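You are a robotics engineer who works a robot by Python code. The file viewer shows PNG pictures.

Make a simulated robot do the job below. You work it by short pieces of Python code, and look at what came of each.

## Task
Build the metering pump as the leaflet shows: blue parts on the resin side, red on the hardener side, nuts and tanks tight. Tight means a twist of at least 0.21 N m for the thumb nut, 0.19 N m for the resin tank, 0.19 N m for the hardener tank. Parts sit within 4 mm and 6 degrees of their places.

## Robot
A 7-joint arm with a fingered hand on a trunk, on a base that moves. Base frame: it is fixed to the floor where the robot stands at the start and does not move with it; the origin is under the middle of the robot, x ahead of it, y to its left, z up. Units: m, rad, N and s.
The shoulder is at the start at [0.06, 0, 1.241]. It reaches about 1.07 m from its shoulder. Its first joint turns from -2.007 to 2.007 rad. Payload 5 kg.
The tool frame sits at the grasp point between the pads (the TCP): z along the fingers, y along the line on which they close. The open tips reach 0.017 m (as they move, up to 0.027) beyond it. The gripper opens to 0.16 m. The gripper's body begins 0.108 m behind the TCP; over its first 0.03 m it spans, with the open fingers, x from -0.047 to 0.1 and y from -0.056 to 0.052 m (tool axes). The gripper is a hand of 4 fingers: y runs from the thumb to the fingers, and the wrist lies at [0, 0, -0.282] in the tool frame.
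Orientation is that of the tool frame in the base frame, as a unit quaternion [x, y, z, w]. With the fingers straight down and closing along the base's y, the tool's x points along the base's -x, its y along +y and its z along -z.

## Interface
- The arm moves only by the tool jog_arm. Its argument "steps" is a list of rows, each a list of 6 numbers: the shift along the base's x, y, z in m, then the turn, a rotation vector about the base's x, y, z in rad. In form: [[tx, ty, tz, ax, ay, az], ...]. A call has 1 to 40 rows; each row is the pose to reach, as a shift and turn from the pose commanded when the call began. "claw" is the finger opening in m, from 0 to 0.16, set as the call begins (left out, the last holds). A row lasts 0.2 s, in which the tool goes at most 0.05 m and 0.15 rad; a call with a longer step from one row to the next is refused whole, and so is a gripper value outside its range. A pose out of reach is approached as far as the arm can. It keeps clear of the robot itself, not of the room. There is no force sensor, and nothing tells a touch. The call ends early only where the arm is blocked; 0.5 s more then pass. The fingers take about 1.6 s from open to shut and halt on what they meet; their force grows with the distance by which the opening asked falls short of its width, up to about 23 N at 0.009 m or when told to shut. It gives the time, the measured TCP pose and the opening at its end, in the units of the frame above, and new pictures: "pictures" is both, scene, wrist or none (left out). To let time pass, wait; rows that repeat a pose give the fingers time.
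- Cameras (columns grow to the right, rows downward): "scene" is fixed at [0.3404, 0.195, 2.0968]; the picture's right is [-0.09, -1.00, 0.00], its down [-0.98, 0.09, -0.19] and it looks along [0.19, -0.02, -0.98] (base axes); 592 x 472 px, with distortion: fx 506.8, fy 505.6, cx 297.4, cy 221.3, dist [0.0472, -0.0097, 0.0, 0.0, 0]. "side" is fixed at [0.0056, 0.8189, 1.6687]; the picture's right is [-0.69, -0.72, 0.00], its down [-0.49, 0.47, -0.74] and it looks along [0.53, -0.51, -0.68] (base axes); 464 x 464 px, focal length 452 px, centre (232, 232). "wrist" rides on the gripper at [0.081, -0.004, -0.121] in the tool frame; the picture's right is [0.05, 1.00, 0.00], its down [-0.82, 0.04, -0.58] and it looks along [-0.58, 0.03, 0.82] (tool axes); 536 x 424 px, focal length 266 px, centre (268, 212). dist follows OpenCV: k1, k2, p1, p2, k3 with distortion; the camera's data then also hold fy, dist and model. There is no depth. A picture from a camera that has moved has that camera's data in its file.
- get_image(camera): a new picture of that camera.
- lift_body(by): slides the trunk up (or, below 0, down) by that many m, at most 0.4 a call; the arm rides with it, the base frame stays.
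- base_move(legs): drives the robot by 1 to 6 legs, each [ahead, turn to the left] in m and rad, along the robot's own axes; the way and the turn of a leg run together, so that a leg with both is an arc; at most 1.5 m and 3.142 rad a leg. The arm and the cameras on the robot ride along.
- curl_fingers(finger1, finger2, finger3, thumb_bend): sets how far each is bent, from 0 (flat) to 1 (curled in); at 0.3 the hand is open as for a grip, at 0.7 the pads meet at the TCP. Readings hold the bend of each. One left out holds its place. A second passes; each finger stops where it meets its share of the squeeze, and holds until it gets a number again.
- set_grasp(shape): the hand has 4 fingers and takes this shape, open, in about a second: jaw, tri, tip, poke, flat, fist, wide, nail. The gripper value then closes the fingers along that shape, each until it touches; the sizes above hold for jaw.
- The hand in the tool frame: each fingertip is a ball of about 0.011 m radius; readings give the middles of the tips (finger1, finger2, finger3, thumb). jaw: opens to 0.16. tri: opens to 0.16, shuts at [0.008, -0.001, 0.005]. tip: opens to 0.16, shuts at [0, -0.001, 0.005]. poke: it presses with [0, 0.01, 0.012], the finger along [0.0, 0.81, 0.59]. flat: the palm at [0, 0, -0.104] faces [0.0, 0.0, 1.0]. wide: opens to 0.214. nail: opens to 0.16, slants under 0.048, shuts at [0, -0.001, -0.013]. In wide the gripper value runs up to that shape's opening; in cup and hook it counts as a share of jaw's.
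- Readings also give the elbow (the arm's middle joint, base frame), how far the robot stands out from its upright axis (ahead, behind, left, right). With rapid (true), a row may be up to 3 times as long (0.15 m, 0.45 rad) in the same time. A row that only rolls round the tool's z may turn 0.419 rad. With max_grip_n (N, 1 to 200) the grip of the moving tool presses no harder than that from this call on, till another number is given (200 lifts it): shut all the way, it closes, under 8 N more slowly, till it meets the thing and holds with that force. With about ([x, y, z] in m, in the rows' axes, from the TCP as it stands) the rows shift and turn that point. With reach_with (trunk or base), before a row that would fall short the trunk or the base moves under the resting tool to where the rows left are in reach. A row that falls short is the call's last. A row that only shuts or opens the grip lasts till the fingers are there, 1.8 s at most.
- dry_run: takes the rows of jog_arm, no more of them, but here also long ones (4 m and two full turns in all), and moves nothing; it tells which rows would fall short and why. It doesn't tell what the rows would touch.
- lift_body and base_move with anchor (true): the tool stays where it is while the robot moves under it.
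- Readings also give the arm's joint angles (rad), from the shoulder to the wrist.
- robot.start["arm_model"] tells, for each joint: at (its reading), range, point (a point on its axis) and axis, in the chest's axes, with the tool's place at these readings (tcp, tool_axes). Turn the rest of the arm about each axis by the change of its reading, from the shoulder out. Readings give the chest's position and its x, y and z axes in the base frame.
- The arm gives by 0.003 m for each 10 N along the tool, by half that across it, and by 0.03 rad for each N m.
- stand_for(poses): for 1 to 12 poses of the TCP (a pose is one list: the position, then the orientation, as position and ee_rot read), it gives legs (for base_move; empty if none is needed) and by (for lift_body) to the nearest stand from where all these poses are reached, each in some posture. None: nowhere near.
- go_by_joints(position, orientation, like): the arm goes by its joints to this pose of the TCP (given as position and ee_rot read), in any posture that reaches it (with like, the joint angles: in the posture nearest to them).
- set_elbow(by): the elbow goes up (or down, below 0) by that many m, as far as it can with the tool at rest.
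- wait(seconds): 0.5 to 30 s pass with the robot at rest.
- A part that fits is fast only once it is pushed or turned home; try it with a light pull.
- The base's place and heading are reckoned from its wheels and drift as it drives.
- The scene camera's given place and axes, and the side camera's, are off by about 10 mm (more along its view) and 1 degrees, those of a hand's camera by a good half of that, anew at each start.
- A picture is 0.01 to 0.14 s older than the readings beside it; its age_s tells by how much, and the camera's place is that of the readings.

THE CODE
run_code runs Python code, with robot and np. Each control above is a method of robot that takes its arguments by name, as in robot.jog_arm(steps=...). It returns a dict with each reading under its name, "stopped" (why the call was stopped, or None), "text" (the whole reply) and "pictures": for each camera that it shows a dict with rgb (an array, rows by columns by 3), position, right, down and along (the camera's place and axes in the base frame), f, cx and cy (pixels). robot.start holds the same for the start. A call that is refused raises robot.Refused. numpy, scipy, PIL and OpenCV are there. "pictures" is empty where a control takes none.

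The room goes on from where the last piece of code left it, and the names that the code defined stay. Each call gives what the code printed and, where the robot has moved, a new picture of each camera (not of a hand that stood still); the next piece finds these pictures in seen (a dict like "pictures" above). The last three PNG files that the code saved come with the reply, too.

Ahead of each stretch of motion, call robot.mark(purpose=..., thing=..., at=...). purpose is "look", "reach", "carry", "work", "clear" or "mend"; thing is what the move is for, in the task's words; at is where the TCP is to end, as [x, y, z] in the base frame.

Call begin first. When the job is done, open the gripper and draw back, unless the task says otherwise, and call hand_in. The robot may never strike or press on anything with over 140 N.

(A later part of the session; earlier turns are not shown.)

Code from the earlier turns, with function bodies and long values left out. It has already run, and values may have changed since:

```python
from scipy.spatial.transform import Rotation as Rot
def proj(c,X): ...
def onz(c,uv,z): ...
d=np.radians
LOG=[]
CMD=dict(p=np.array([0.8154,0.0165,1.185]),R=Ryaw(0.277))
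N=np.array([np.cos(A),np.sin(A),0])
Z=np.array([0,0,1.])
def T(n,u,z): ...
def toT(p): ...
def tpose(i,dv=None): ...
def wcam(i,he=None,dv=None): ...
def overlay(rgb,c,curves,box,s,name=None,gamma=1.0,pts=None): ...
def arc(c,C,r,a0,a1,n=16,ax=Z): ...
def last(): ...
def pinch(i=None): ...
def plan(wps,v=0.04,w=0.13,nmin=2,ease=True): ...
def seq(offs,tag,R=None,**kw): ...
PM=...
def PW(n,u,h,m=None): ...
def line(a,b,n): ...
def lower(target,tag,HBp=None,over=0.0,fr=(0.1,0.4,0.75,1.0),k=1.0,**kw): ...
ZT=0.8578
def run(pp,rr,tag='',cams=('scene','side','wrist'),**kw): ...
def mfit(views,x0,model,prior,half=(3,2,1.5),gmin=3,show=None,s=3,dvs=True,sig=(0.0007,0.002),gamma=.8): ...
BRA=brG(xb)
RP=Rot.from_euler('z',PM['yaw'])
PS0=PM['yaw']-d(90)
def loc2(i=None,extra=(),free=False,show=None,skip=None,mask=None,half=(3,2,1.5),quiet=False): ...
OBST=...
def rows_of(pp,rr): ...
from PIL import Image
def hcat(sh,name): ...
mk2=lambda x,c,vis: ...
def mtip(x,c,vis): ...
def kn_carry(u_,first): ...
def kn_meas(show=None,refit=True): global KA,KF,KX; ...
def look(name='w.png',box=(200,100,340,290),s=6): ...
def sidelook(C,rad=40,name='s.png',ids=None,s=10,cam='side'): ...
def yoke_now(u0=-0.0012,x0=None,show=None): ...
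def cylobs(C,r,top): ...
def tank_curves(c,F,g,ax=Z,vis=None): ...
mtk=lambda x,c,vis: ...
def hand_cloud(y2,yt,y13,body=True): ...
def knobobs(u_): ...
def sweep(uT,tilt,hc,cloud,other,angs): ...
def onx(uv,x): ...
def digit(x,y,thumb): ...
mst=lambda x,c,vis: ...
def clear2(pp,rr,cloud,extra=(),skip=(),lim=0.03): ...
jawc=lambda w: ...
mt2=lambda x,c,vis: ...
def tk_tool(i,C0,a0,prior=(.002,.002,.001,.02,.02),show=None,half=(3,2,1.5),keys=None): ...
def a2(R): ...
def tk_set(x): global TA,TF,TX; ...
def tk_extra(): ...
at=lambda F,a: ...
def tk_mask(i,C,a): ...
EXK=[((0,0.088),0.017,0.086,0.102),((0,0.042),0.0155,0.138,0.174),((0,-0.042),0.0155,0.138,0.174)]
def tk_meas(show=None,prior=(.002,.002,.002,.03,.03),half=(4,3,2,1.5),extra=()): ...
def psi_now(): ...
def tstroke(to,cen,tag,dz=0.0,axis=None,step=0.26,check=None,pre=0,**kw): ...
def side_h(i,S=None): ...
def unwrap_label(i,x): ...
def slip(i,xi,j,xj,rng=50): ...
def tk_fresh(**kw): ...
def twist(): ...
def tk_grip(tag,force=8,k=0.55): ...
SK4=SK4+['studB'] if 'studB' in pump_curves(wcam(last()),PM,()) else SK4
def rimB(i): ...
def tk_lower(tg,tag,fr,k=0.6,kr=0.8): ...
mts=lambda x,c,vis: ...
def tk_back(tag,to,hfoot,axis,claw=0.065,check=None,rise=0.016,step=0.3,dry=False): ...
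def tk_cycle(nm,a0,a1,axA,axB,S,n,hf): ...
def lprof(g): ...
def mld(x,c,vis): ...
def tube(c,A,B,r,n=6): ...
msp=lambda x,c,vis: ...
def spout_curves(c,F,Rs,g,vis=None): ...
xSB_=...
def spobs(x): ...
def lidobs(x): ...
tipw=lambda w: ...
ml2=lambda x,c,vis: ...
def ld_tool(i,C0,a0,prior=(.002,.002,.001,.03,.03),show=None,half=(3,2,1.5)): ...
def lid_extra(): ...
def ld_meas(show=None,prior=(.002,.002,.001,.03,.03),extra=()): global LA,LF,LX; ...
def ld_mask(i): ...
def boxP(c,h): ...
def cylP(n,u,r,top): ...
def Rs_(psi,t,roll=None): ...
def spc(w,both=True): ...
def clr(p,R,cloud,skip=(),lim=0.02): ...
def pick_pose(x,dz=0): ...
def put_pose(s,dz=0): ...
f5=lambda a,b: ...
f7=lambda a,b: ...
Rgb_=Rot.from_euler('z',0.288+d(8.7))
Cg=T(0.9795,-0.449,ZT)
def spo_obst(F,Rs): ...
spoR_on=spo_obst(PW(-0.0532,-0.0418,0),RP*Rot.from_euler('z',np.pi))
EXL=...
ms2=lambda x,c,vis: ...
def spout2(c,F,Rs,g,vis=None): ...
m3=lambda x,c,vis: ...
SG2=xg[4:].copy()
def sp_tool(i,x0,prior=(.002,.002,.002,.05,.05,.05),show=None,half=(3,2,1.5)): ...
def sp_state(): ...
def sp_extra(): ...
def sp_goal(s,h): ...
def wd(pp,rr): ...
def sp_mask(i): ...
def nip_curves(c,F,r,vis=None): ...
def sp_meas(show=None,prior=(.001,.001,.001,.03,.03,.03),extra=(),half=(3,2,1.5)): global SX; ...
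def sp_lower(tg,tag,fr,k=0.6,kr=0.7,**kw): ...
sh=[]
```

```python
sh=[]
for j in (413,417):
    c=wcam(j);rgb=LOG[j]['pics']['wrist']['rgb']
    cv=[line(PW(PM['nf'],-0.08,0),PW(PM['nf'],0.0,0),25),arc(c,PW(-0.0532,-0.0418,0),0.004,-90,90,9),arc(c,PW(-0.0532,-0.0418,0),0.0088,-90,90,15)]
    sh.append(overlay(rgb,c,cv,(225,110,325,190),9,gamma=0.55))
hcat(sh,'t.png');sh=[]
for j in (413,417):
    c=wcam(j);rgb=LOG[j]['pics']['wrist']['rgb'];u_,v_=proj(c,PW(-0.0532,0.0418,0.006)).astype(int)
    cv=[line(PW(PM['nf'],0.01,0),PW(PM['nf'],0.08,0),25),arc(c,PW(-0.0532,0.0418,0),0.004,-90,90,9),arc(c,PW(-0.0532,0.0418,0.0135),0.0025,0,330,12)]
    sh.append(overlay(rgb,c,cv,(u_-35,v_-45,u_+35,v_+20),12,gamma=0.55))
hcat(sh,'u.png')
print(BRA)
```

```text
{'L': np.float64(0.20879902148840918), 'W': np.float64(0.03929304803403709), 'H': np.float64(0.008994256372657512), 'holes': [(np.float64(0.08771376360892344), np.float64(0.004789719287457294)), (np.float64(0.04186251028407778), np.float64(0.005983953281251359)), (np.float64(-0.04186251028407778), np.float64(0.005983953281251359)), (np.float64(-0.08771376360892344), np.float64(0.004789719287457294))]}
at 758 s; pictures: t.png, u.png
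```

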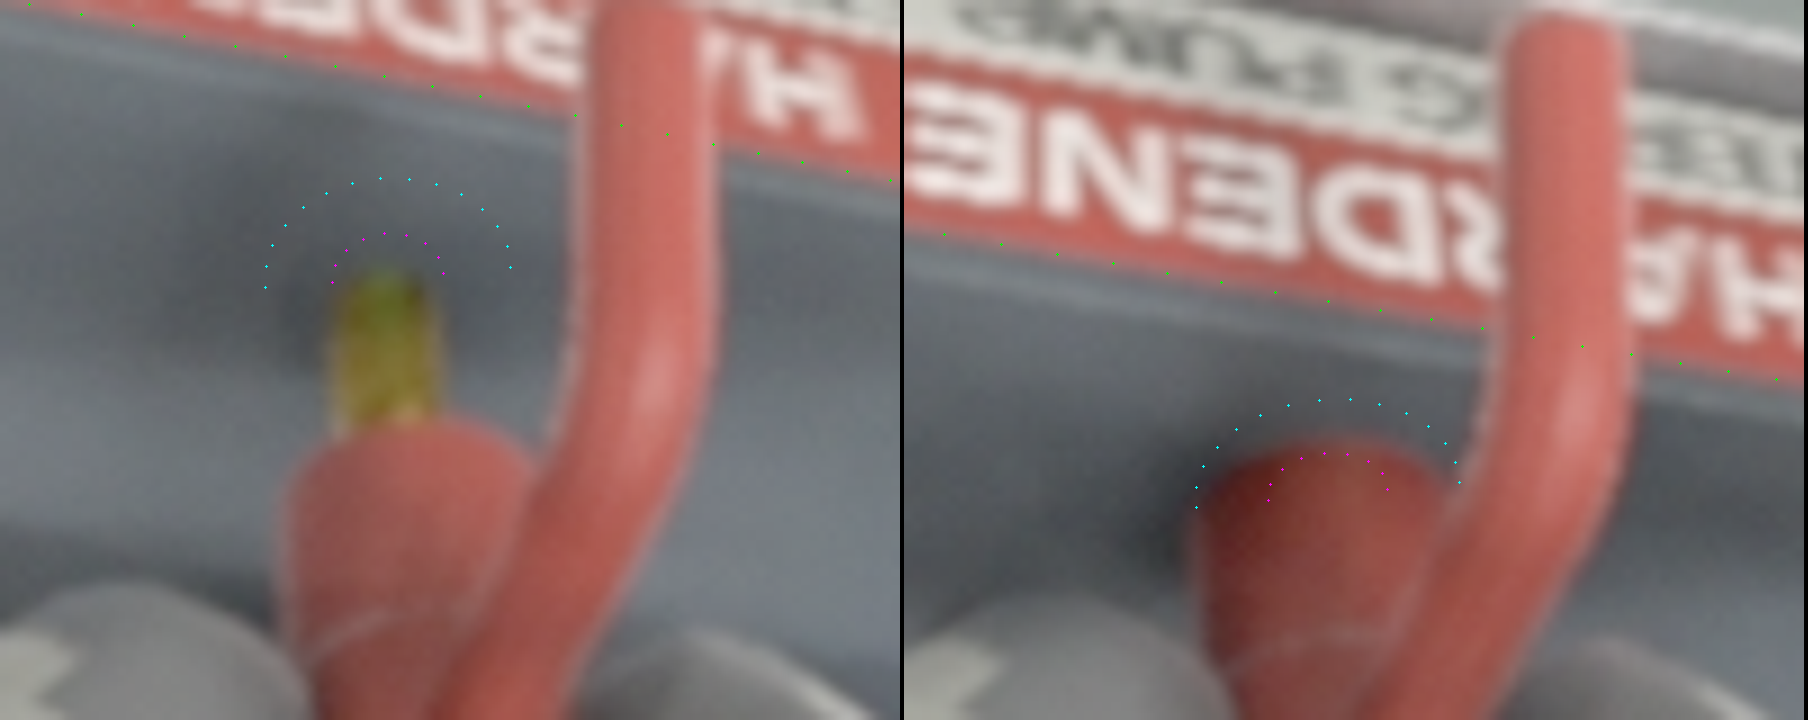

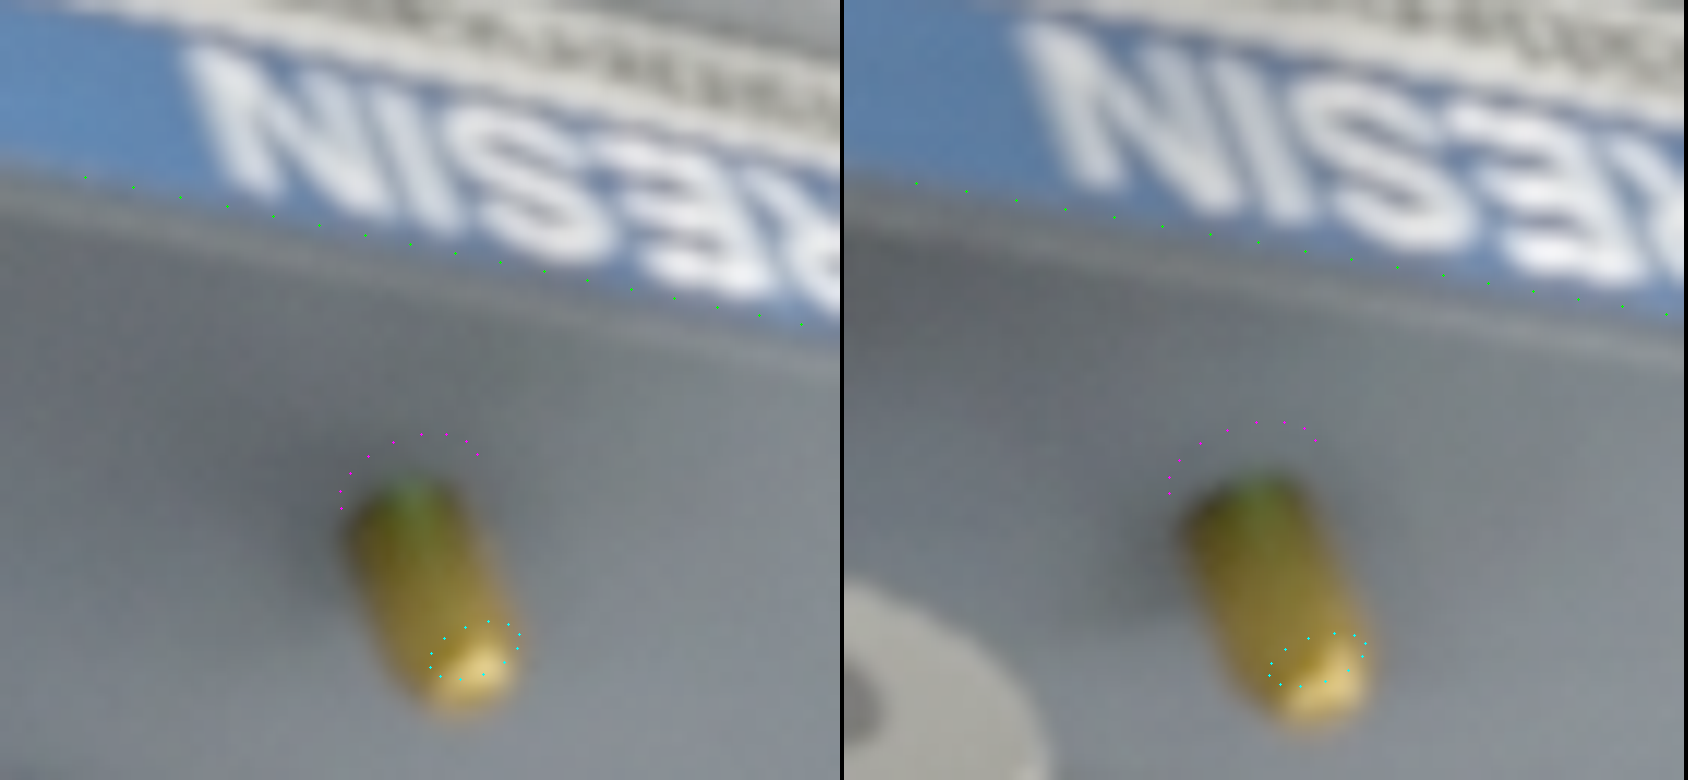

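```python
i0=last()
seq([Z*0.003,Z*0.006,Z*0.0085],'spoR pull',max_grip_n=7)
sh=[];F=sp_meas(sh);print(LOG[-1]['r']['fingertips'])
sh=[]
for j in (i0,last()):
    c=wcam(j);rgb=LOG[j]['pics']['wrist']['rgb']
    cv=[line(PW(PM['nf'],-0.08,0),PW(PM['nf'],0.0,0),25),arc(c,PW(-0.0532,-0.0418,0),0.0088,-90,90,15)]
    sh.append(overlay(rgb,c,cv,(225,100,325,230),8,gamma=0.55))
hcat(sh,'t.png')
```

```text
# 418 spoR pull pos [0.5614 0.2666 0.9295] w 0.0128 stopped None
   dev mm [-0.9  0.4  0. ] rot [ 0.0004  0.0051 -0.0014] q [-0.119, 0.492, 0.168, 2.436, 0.086, -0.182, -1.546] t 758.9
   spout foot [-53.2 -42.    3.3] rot err deg (n,u,z) [0.3 1.  0.1] in hand [-0.   0.7  5.2] [ 0.01   0.006 -0.015] dev [ 0.6 -0.1  0.3] dv [ 1.  -0.4  1.2 -1.8  2.3 -0.1] w 0.0128
[[0.0301, 0.0941, 0.0052], [0.0001, 0.0173, 0.0061], [-0.0305, 0.0943, 0.0052], [0.0003, -0.0184, 0.004]]
at 759 s; pictures: scene, wrist, side, t.png
```

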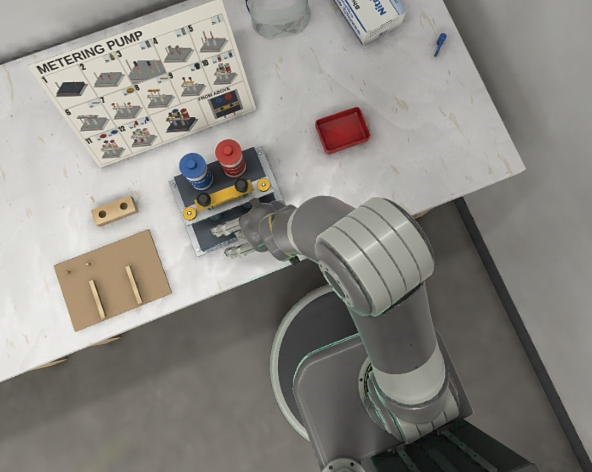

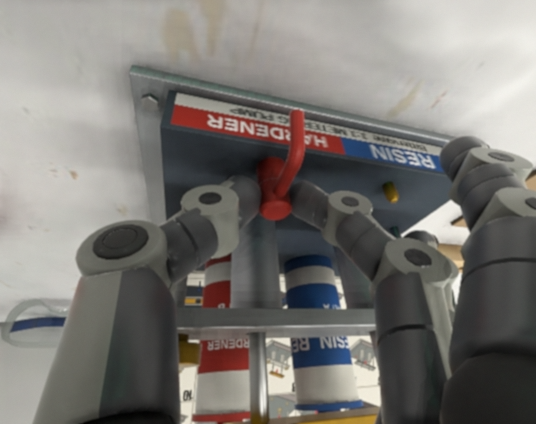

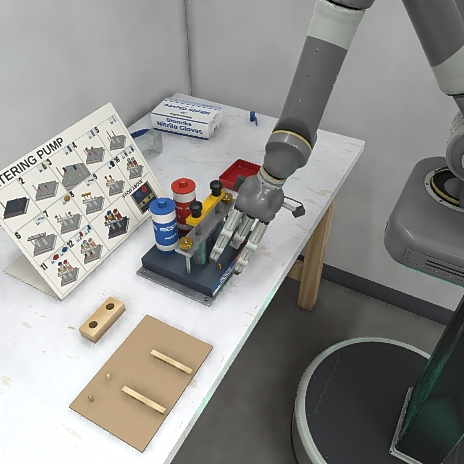

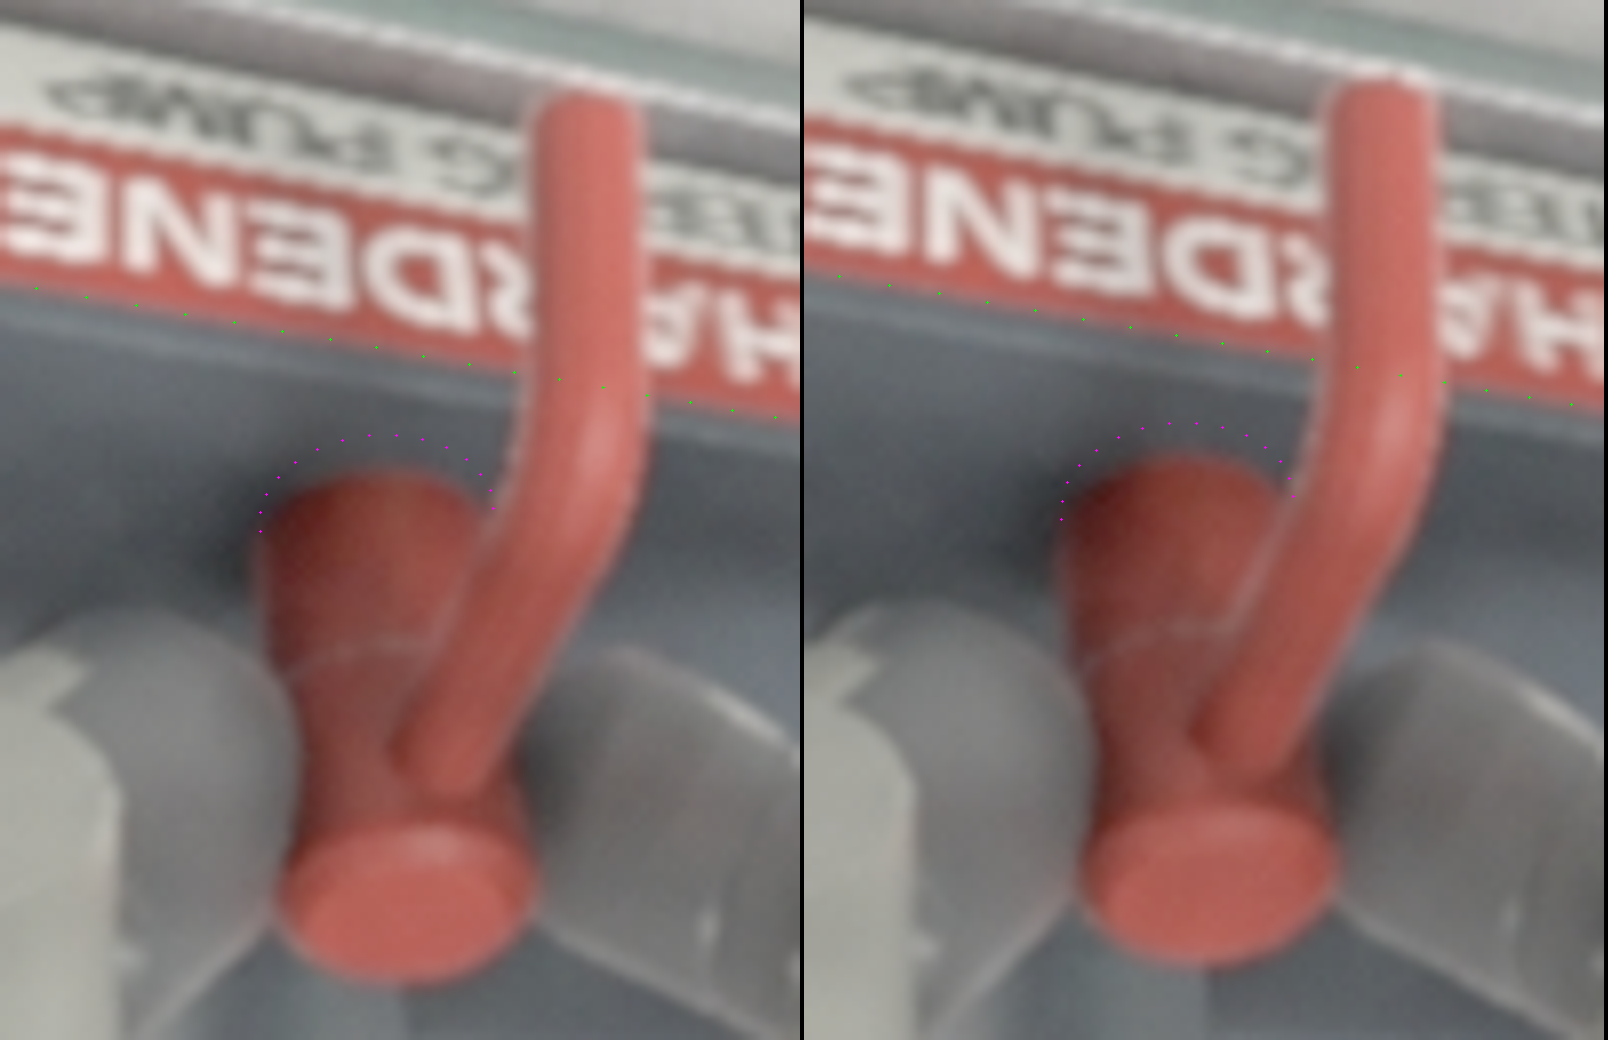

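```python
i0=last()
seq([Z*0.0015,Z*0.003],'spoR pull2')
sh=[];F=sp_meas(sh);print(LOG[-1]['r']['fingertips'])
sh=[]
for j in (i0,last()):
    c=wcam(j);rgb=LOG[j]['pics']['wrist']['rgb']
    cv=[line(PW(PM['nf'],-0.08,0),PW(PM['nf'],0.0,0),25),arc(c,PW(-0.0532,-0.0418,0),0.0088,-90,90,15)]
    sh.append(overlay(rgb,c,cv,(225,100,325,230),8,gamma=0.55))
hcat(sh,'t.png')
```

```text
# 419 spoR pull2 pos [0.5623 0.2669 0.9291] w 0.0114 stopped None
   dev mm [ 0.   0.7 -3.4] rot [-0.0003  0.0073 -0.0017] q [-0.124, 0.489, 0.166, 2.436, 0.087, -0.176, -1.546] t 759.5
   spout foot [-53.3 -42.1   3.2] rot err deg (n,u,z) [0.1 1.5 0.1] in hand [0.1 0.2 6.2] [ 0.012  0.015 -0.016] dev [ 0.4  0.2 -1.8] dv [ 0.8 -0.6  1.6 -1.9  2.   0.7] w 0.0114
[[0.0301, 0.0941, 0.0052], [0.0001, 0.0176, 0.0069], [-0.0305, 0.0943, 0.0052], [0.0005, -0.0187, 0.0032]]
at 759 s; pictures: scene, wrist, side, t.png
```

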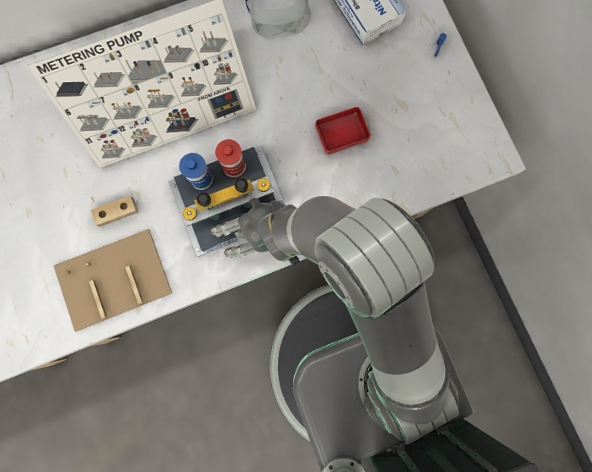

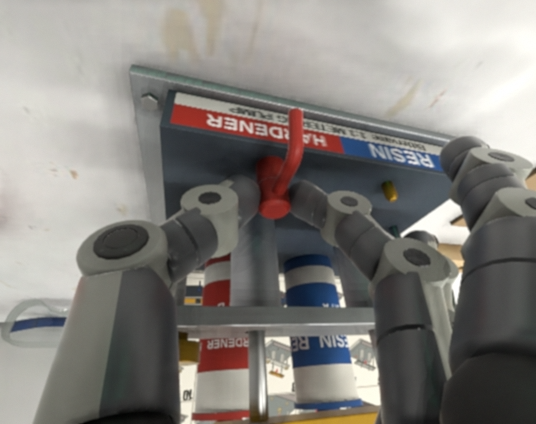

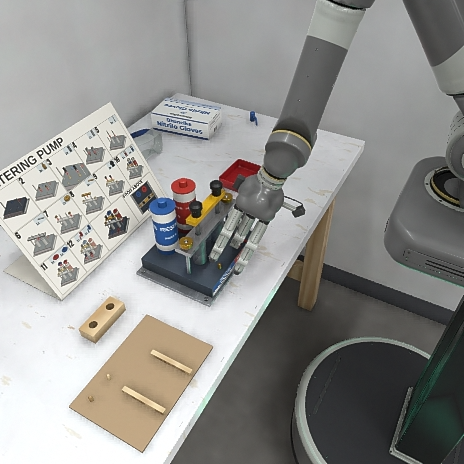

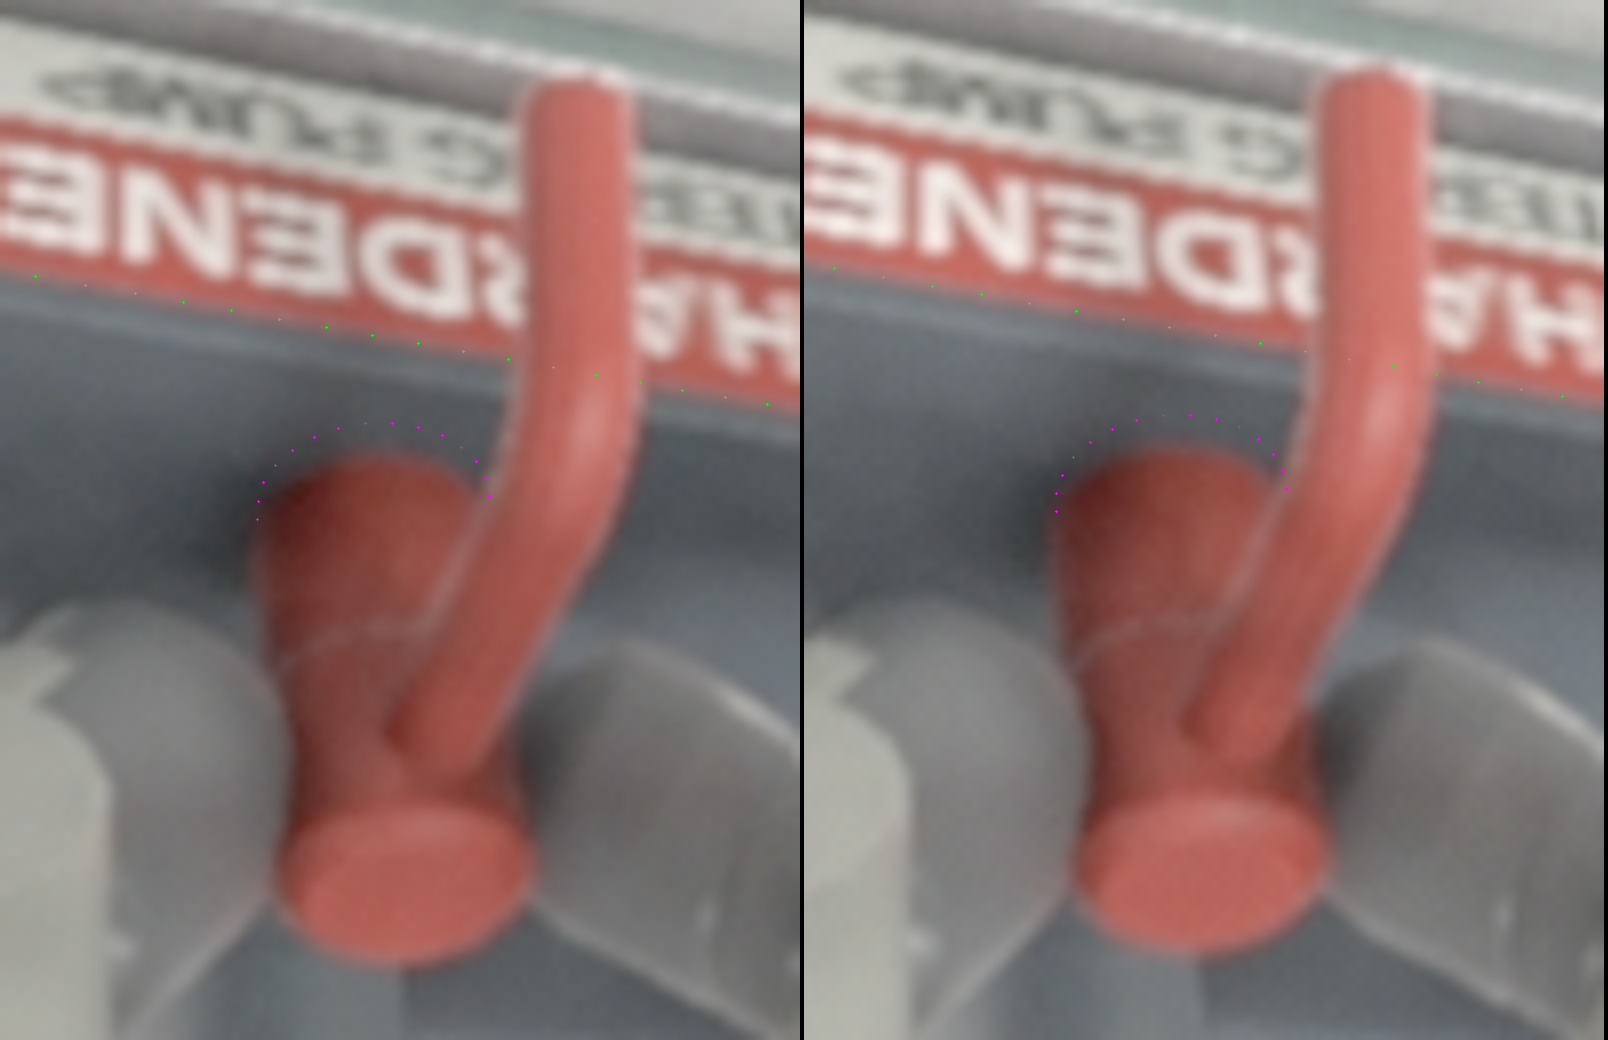

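```python
OBST['spoRon']=spoR_on;OBST.pop('nipR',None)
TS=d(24);PSP=PS0+d(112);GZ=0.025
pk,Rk=pick_pose(xSB_);phv=pk+Z*0.03
p0=CMD['p'].copy();Rc=CMD['R']
up=[[0,0,0],Z*0.001,Z*0.010-N*0.001,Z*0.025-N*0.003,Z*0.036-N*0.005]
clear2(p0+np.array(up),Rot.concatenate([Rc]*5),spc(0.028))
p1=p0+up[-1]
wps=[(PW(-0.070,-0.085,0.074),Rs_(PS0+d(102),d(16))),(PW(-0.083,-0.17,0.076),Rs_(PS0+d(102),d(11))),(PW(-0.04,-0.32,0.08),Rs_(PS0+d(92),d(14))),(T(0.78,-0.43,0.97),Rs_(PS0+d(76),d(22))),(phv+Z*0.025-N*0.008,Rk),(phv,Rk)]
CMD['p']=p1;pp,rr=plan(wps,v=0.04);CMD['p']=p0
print('---',len(pp));clear2(pp,rr,spc(0.028));print(wd(pp,rr).round(3))
print(robot.dry_run(steps=rows_of(np.vstack([[p1],pp,[pk]]),Rot.concatenate([Rc]+[rr[j] for j in range(len(rr))]+[Rk])))['text'][:200])
```

```text
clearance block 12 mm at row 0/5 [0.004, -0.029, 0.016]
  clearance bridge 16 mm at row 3/5 [-0.03, 0.084, 0.008]
  clearance pisB 28 mm at row 0/5 [-0.034, 0.086, 0.016]
  clearance nutR 20 mm at row 0/5 [-0.014, -0.046, -0.007]
  clearance barB 16 mm at row 0/5 [-0.034, 0.086, 0.016]
  clearance nipB 18 mm at row 0/5 [-0.026, 0.086, 0.016]
  clearance barR 25 mm at row 0/5 [0.0, -0.027, 0.006]
  clearance spoRon 3 mm at row 0/5 [0.0, 0.023, 0.008]
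--- 21
  clearance bridge 23 mm at row 0/21 [-0.034, 0.086, 0.016]
  clearance barB 28 mm at row 0/21 [-0.034, 0.086, 0.016]
  clearance spoRon 23 mm at row 0/21 [0.004, 0.025, 0.016]
  clearance gloves 16 mm at row 20/21 [-0.03, 0.107, -0.001]
  clearance spoB 16 mm at row 20/21 [0.0, -0.027, 0.006]
[0.338 0.341 0.343 0.348 0.353 0.369 0.39  0.412 0.435 0.461 0.489 0.518 0.548 0.579 0.609 0.645 0.688 0.724 0.743 0.749 0.751]
every row is in reach
fingertips at the last pose, as now bent (base frame): [[0.981, -0.152, 0.877], [1.007, -0.23, 0.884], [1.036, -0.155, 0.902], [1.005, -0.266, 0.884]]
at 759 s; pictures: scene, wrist, side
```

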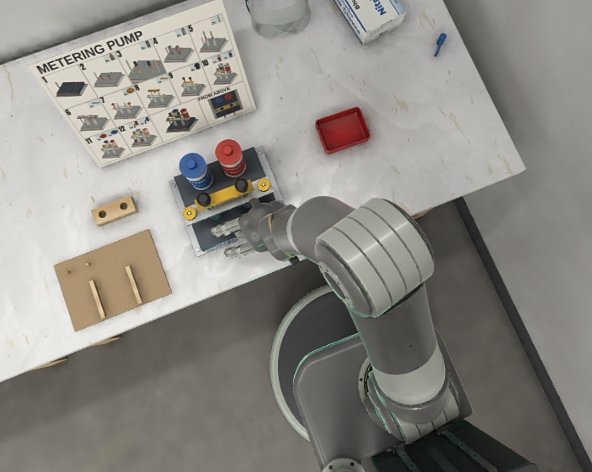

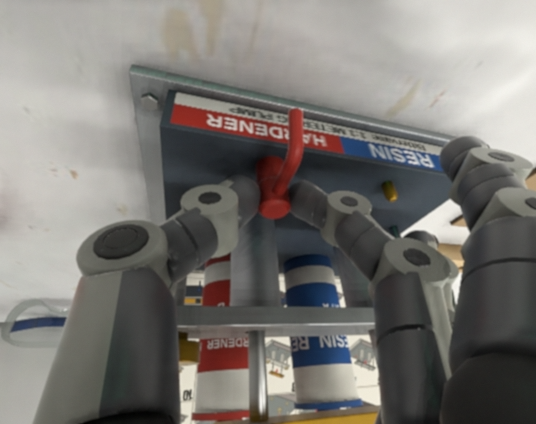

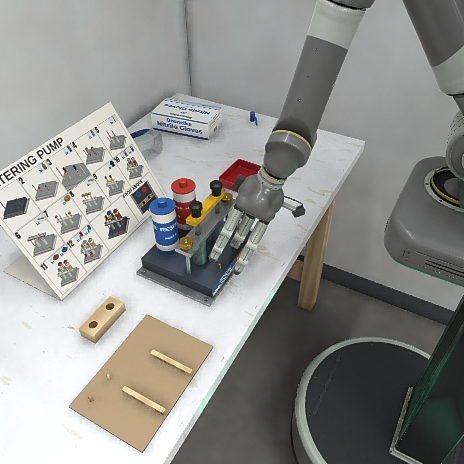

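```python
robot.mark(purpose='clear',thing='red spout',at=[float(v) for v in p1])
seq([[0,0,0]]+up,'spoR release',claw=0.029)
i=last()
# pump fit without the misleading front edge
SK5=list(SK4)+['front','nipR']
sh=[];loc2(i,extra=EXK+EXL+[((-0.0532,-0.0418),0.01,0,0.033)],skip=SK5,show=sh,half=(4,3,2,1.5))
def on_model(s): 
    def m(x,c,vis): return spout2(c,PW(x[0],x[1],x[2]),RP*Rot.from_rotvec(x[3:])*Rot.from_euler('z',np.pi),SG2,vis)
    return m
xo=mfit([(i,'wrist')],[-0.0532,-0.0418,0,0,0,0],on_model(-1),(.0005,.001,.003,.03,.03,.08),half=(4,3,2,1.5),gmin=2,dvs=False,show=sh,s=8);print(np.degrees(xo[3:]));hcat(sh,'t.png')
```

```text
# 420 spoR release pos [0.556  0.2662 0.9678] w 0.0266 stopped None
   dev mm [-1.5  1.5 -0.7] rot [0.     0.0049 0.0005] q [-0.108, 0.363, 0.188, 2.461, 0.052, -0.063, -1.552] t 762.0
loc2 420 dv [ 2.  -0.1 -0.1 -1.3  1.1 -0.8] bridge [-1.2  0.1 86.4 -4. ] n 33 63
mfit [-0.053  -0.0428  0.0035 -0.0017  0.0026 -0.0033] sd [ 0.46  0.21  0.51  8.15 17.66  4.15] n [67]
[-0.0949  0.1468 -0.1891]
at 762 s; pictures: scene, wrist, side, t.png
```

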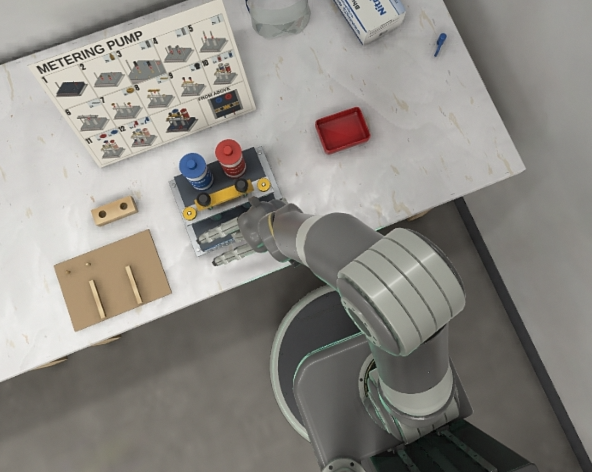

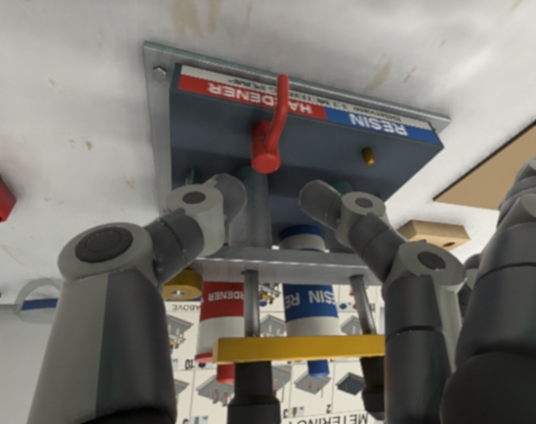

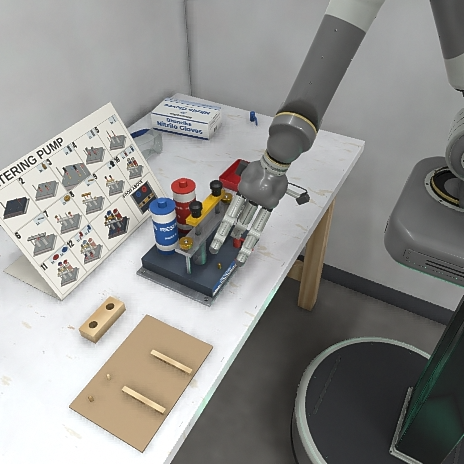

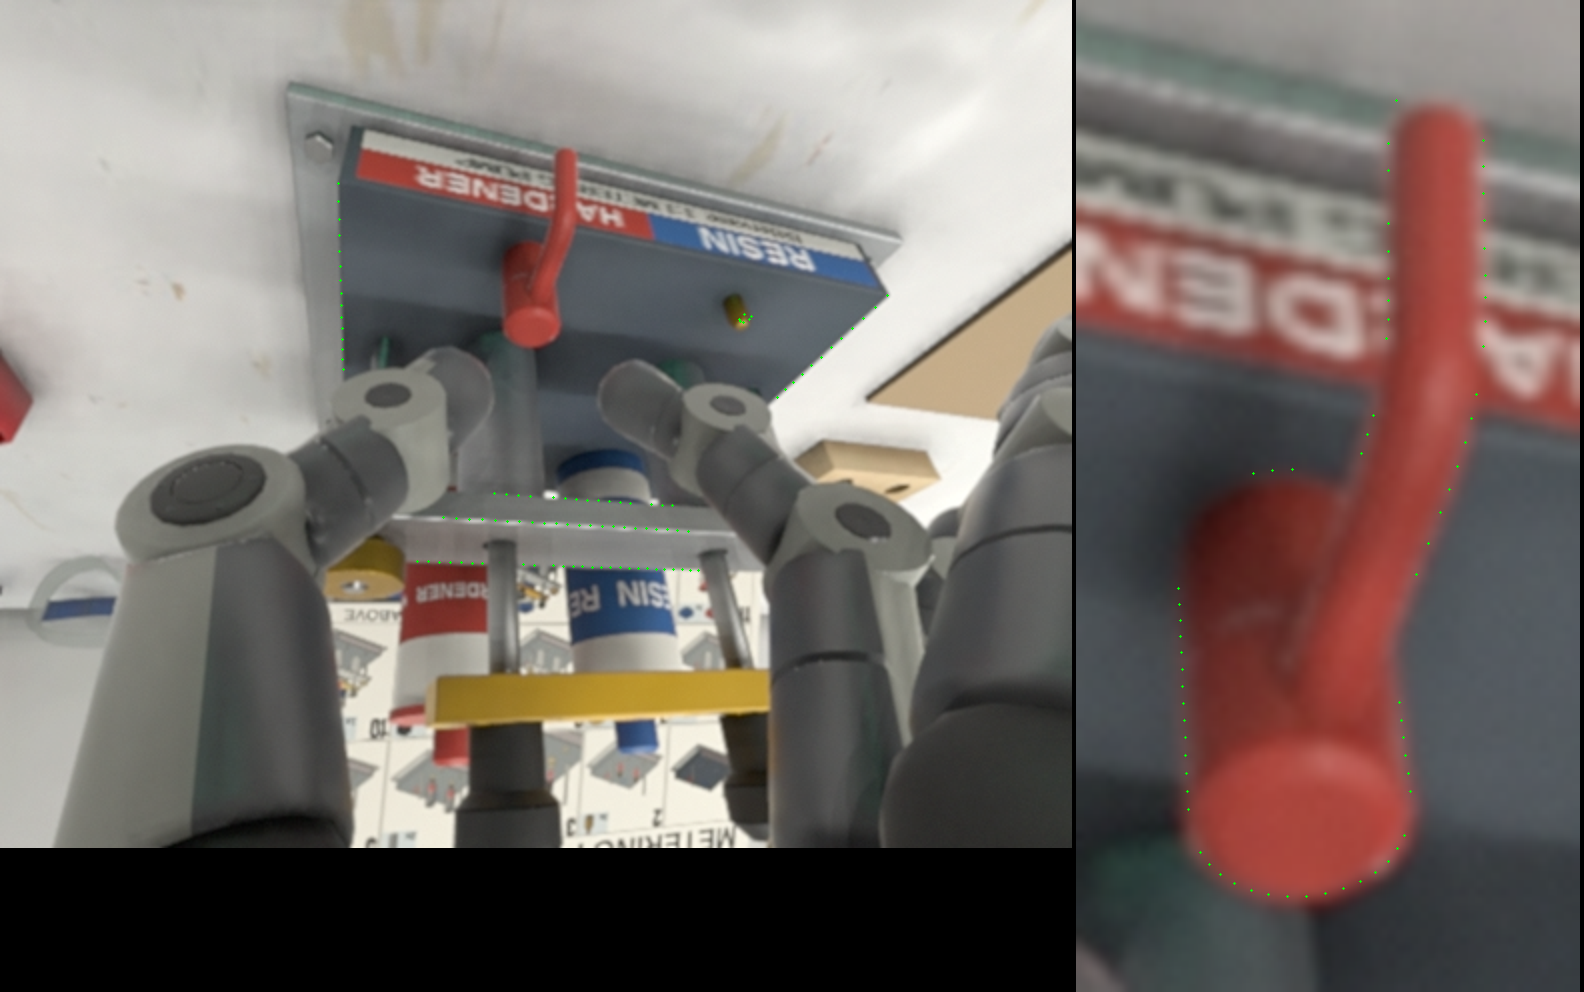

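```python
robot.mark(purpose='reach',thing='blue spout',at=[float(v) for v in pk])
pp,rr=plan(wps,v=0.04)
run(pp,rr,'spoB hover')
i=last();sh=[]
ms3=lambda x,c,vis:spout2(c,T(x[0],x[1],ZT+0.0003),Rot.from_euler('z',0.288+x[2]),SG2,vis)
xs=mfit([(i,'wrist')],xSB_[:3],ms3,(.004,.004,.05),half=(6,4,3,2,1.5),gmin=2,dvs=False,show=sh,s=8);hcat(sh,'t.png');print(xs,xSB_[:3],toT(pinch()))
sidelook(T(0.94,-0.47,0.9),rad=40,name='s.png',s=11)
```

```text
# 421 spoB hover pos [ 1.0032 -0.2493  0.9197] w 0.0265 stopped None
   dev mm [-2.4 -1.9  0.3] rot [-0.0036  0.0012 -0.0014] q [0.731, 1.267, 0.199, 0.789, -0.201, 0.838, -2.194] t 766.7
mfit [ 0.8946 -0.5248  2.4106] sd [0.09 0.07 2.59] n [87]
[ 0.8946 -0.5248  2.4106] [ 0.8967 -0.5237  2.4175] [ 0.8941 -0.5242  0.9135]
at 767 s; pictures: scene, wrist, side, t.png, s.png
```

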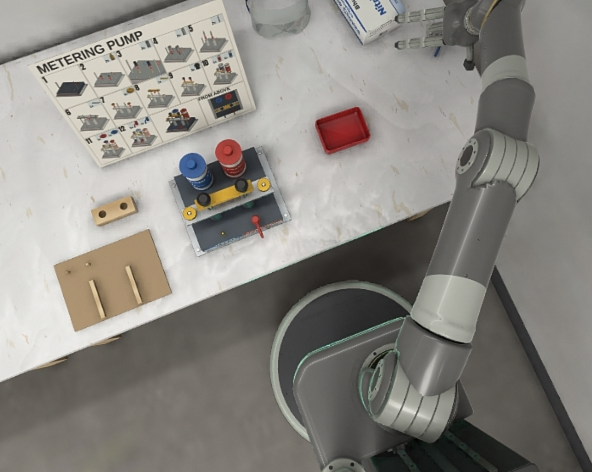

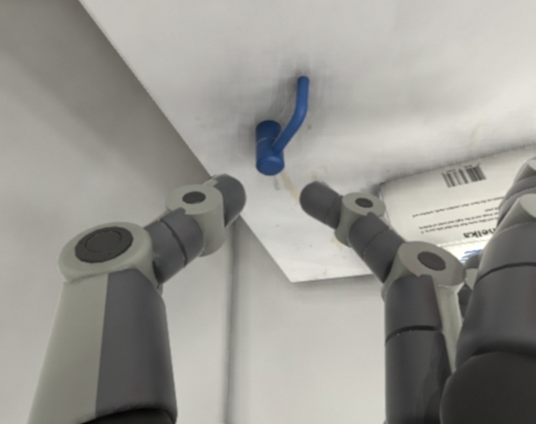

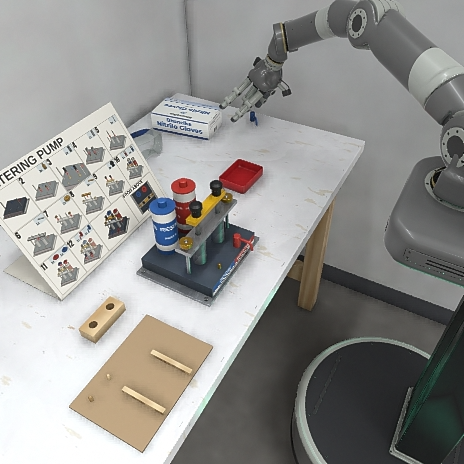

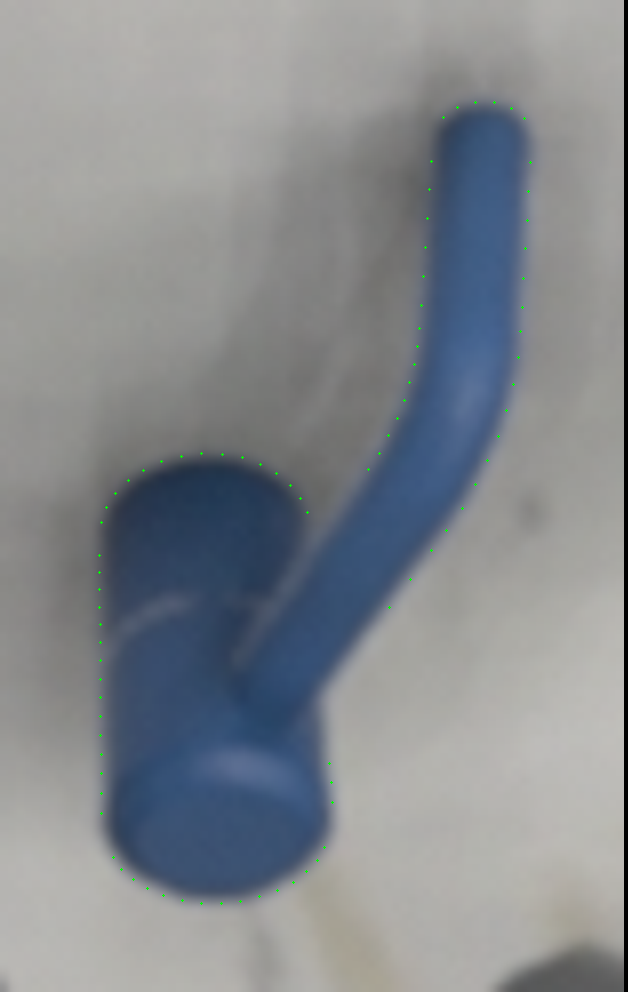

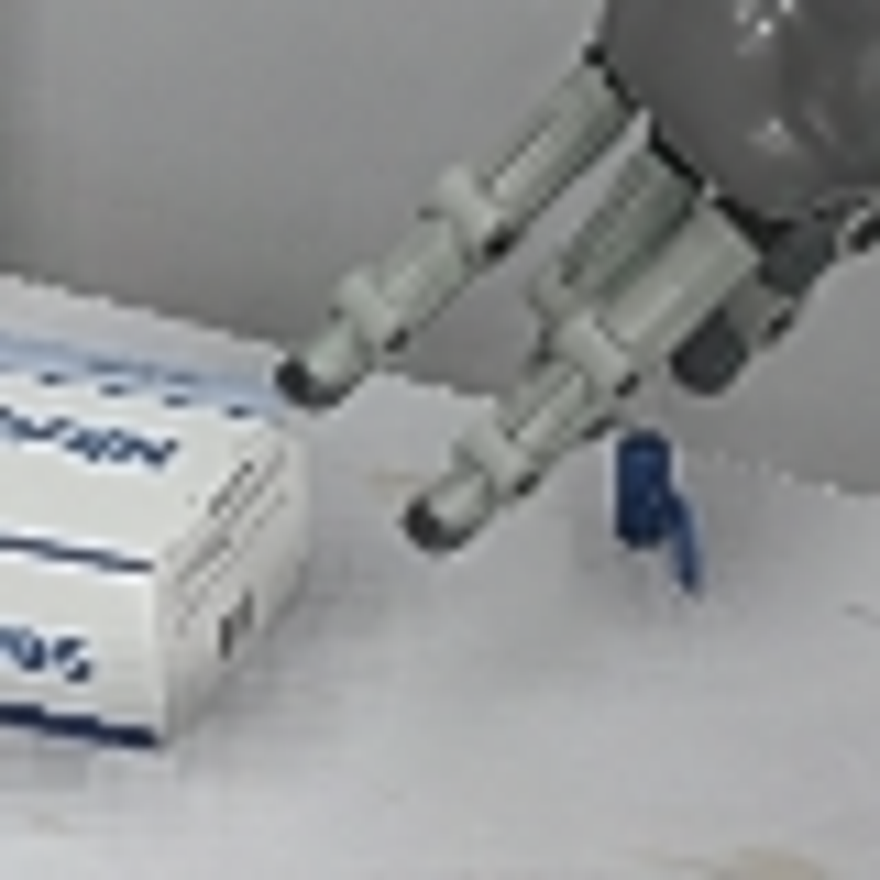

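```python
c=wcam(last());E=[onz(c,np.array(v,float),ZT) for v in ((381,183.5),(460,162),(534,143))]
print([((e_-Cg)@Rgb_.as_matrix()).round(4) for e_ in E])
Image.fromarray(np.array(overlay(LOG[last()]['pics']['wrist']['rgb'],c,[line(Cg,Cg+Rgb_.apply([0,0.118,0]),30),line(Cg+Z*0.066,Cg+Rgb_.apply([0,0.118,0.066]),30)],(340,120,536,290),5))).save('w.png')
xq_=np.r_[xs[:2],xSB_[2]];p,R=pick_pose(xq_);print(clr(p,R,spc(0.027),lim=0.03))
```

```text
[array([0.0031, 0.0025, 0.    ]), array([0.0007, 0.062 , 0.    ]), array([0.0003, 0.1089, 0.    ])]
{'gloves': 12, 'spoB': 2, 'table': 2}
at 767 s; pictures: w.png
```

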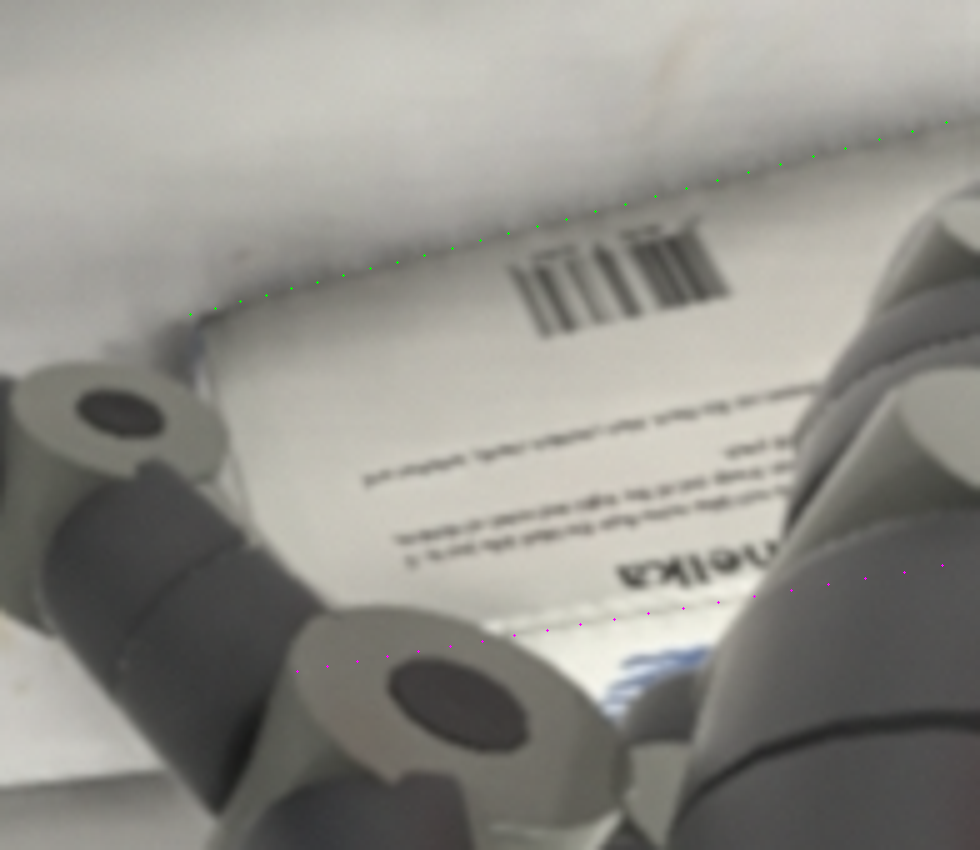

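```python
HS=np.array([0.0004,-0.0006,0.0068])
lower(T(xs[0],xs[1],ZT+GZ+0.0005),'spoB straddle',HBp=HS,fr=(0.2,0.55,0.85,1.0),k=0.6)
i=last();sh=[]
xs=mfit([(i,'wrist')],xs,ms3,(.002,.002,.03),half=(4,3,2,1.5),gmin=2,dvs=False,show=sh,s=8);hcat(sh,'t.png')
p,R=tpose(i);x0=R.inv().apply(T(xs[0],xs[1],ZT+0.0003+GZ)-p);print(xs,'grip point in tool',(1000*x0).round(1),LOG[i]['r']['fingertips'])
SR0=R.inv()*Rot.from_euler('z',0.288+xs[2]);SX=sp_tool(i,np.r_[x0,0,0,0],prior=(.001,.002,.001,.005,.005,.02))
```

```text
# 422 spoB straddle pos [ 1.0049 -0.2472  0.8897] w 0.0265 stopped None
   dev mm [-1.2  0.9  0.2] rot [-0.0001  0.0011  0.0014] q [0.728, 1.325, 0.202, 0.756, -0.197, 0.81, -2.19] t 768.0
mfit [ 0.8953 -0.5249  2.4094] sd [0.09 0.06 2.4 ] n [90]
[ 0.8953 -0.5249  2.4094] grip point in tool [ 0.3 -2.1  6.6] [[0.0302, 0.1234, -0.0125], [0.0004, 0.0249, 0.0074], [-0.0302, 0.1239, -0.0145], [-0.0002, -0.0269, 0.0053]]
mfit [ 0.0002 -0.0021  0.0067 -0.     -0.0016  0.0013] sd [0.14 0.07 0.31 3.66 3.93 2.96] n [90]
at 768 s; pictures: scene, wrist, side, t.png
```

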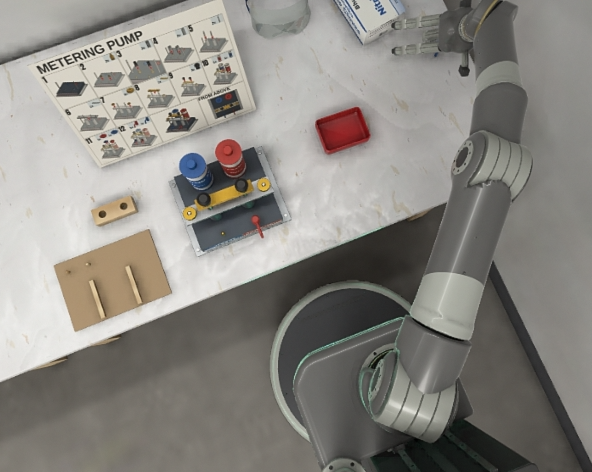

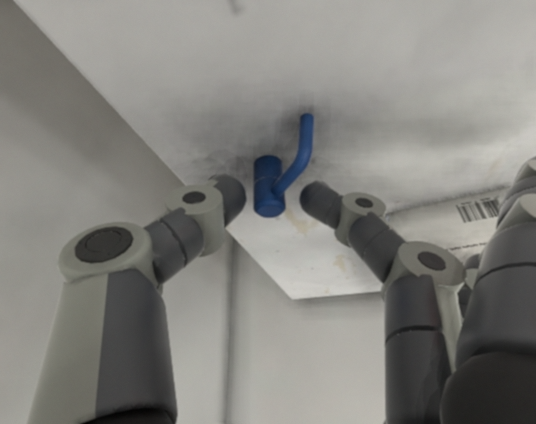

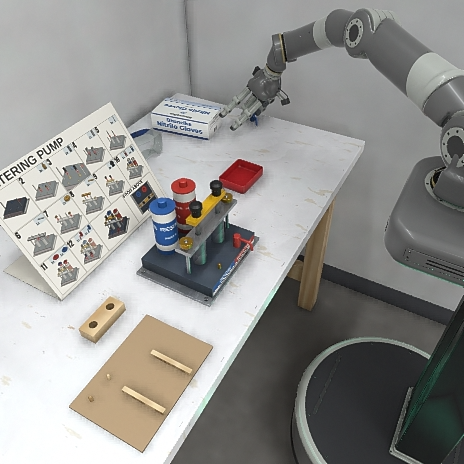

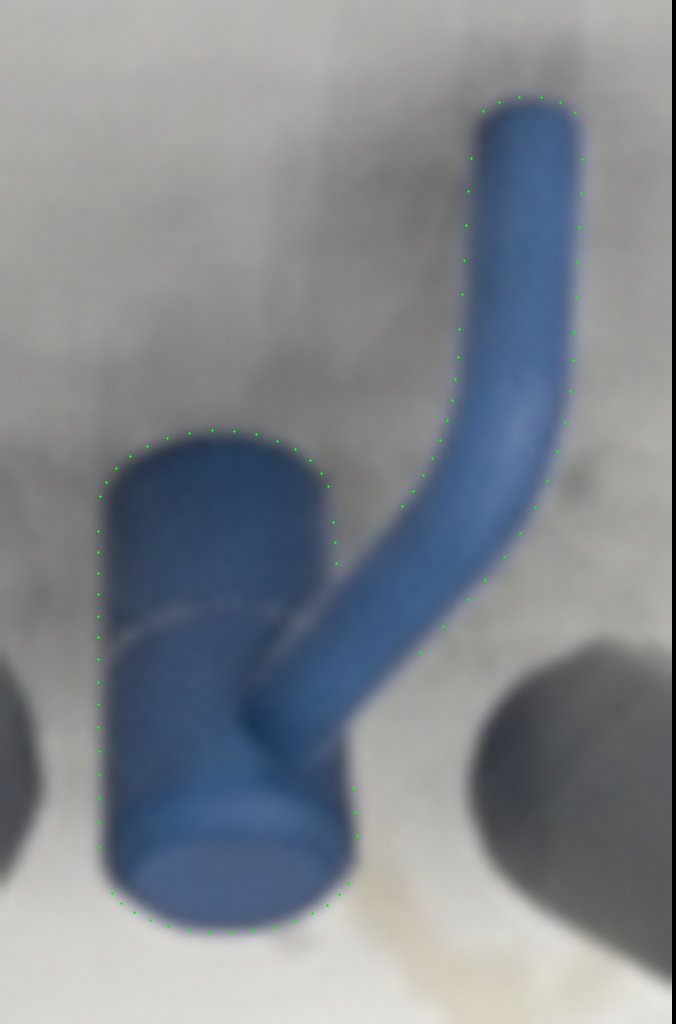

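```python
o=CMD['R'].apply([0,-0.0013,0])*[1,1,0]-Z*0.0004
seq([o*0.8,o]+[o]*4,'spoB close',claw=0.0,max_grip_n=6)
sh=[];SX=sp_tool(last(),np.r_[0.0002,-0.0005,0.0064,0,0,0],prior=(.001,.002,.001,.03,.03,.03),show=sh);hcat(sh,'t.png');print(LOG[-1]['r']['fingertips'])
```

```text
# 423 spoB close pos [ 1.0056 -0.2491  0.8875] w 0.0133 stopped None
   dev mm [-0.5  0.3 -1.6] rot [-0.0001  0.0011  0.0014] q [0.728, 1.33, 0.202, 0.747, -0.197, 0.815, -2.194] t 769.7
mfit [ 0.0002  0.0003  0.0058 -0.0108  0.002  -0.0215] sd [0.18 0.16 0.4  7.24 6.79 4.98] n [71]
[[0.03, 0.1079, -0.0012], [0.0007, 0.0171, 0.0063], [-0.0304, 0.1092, -0.0019], [0.0, -0.0191, 0.0035]]
at 770 s; pictures: scene, wrist, side, t.png
```

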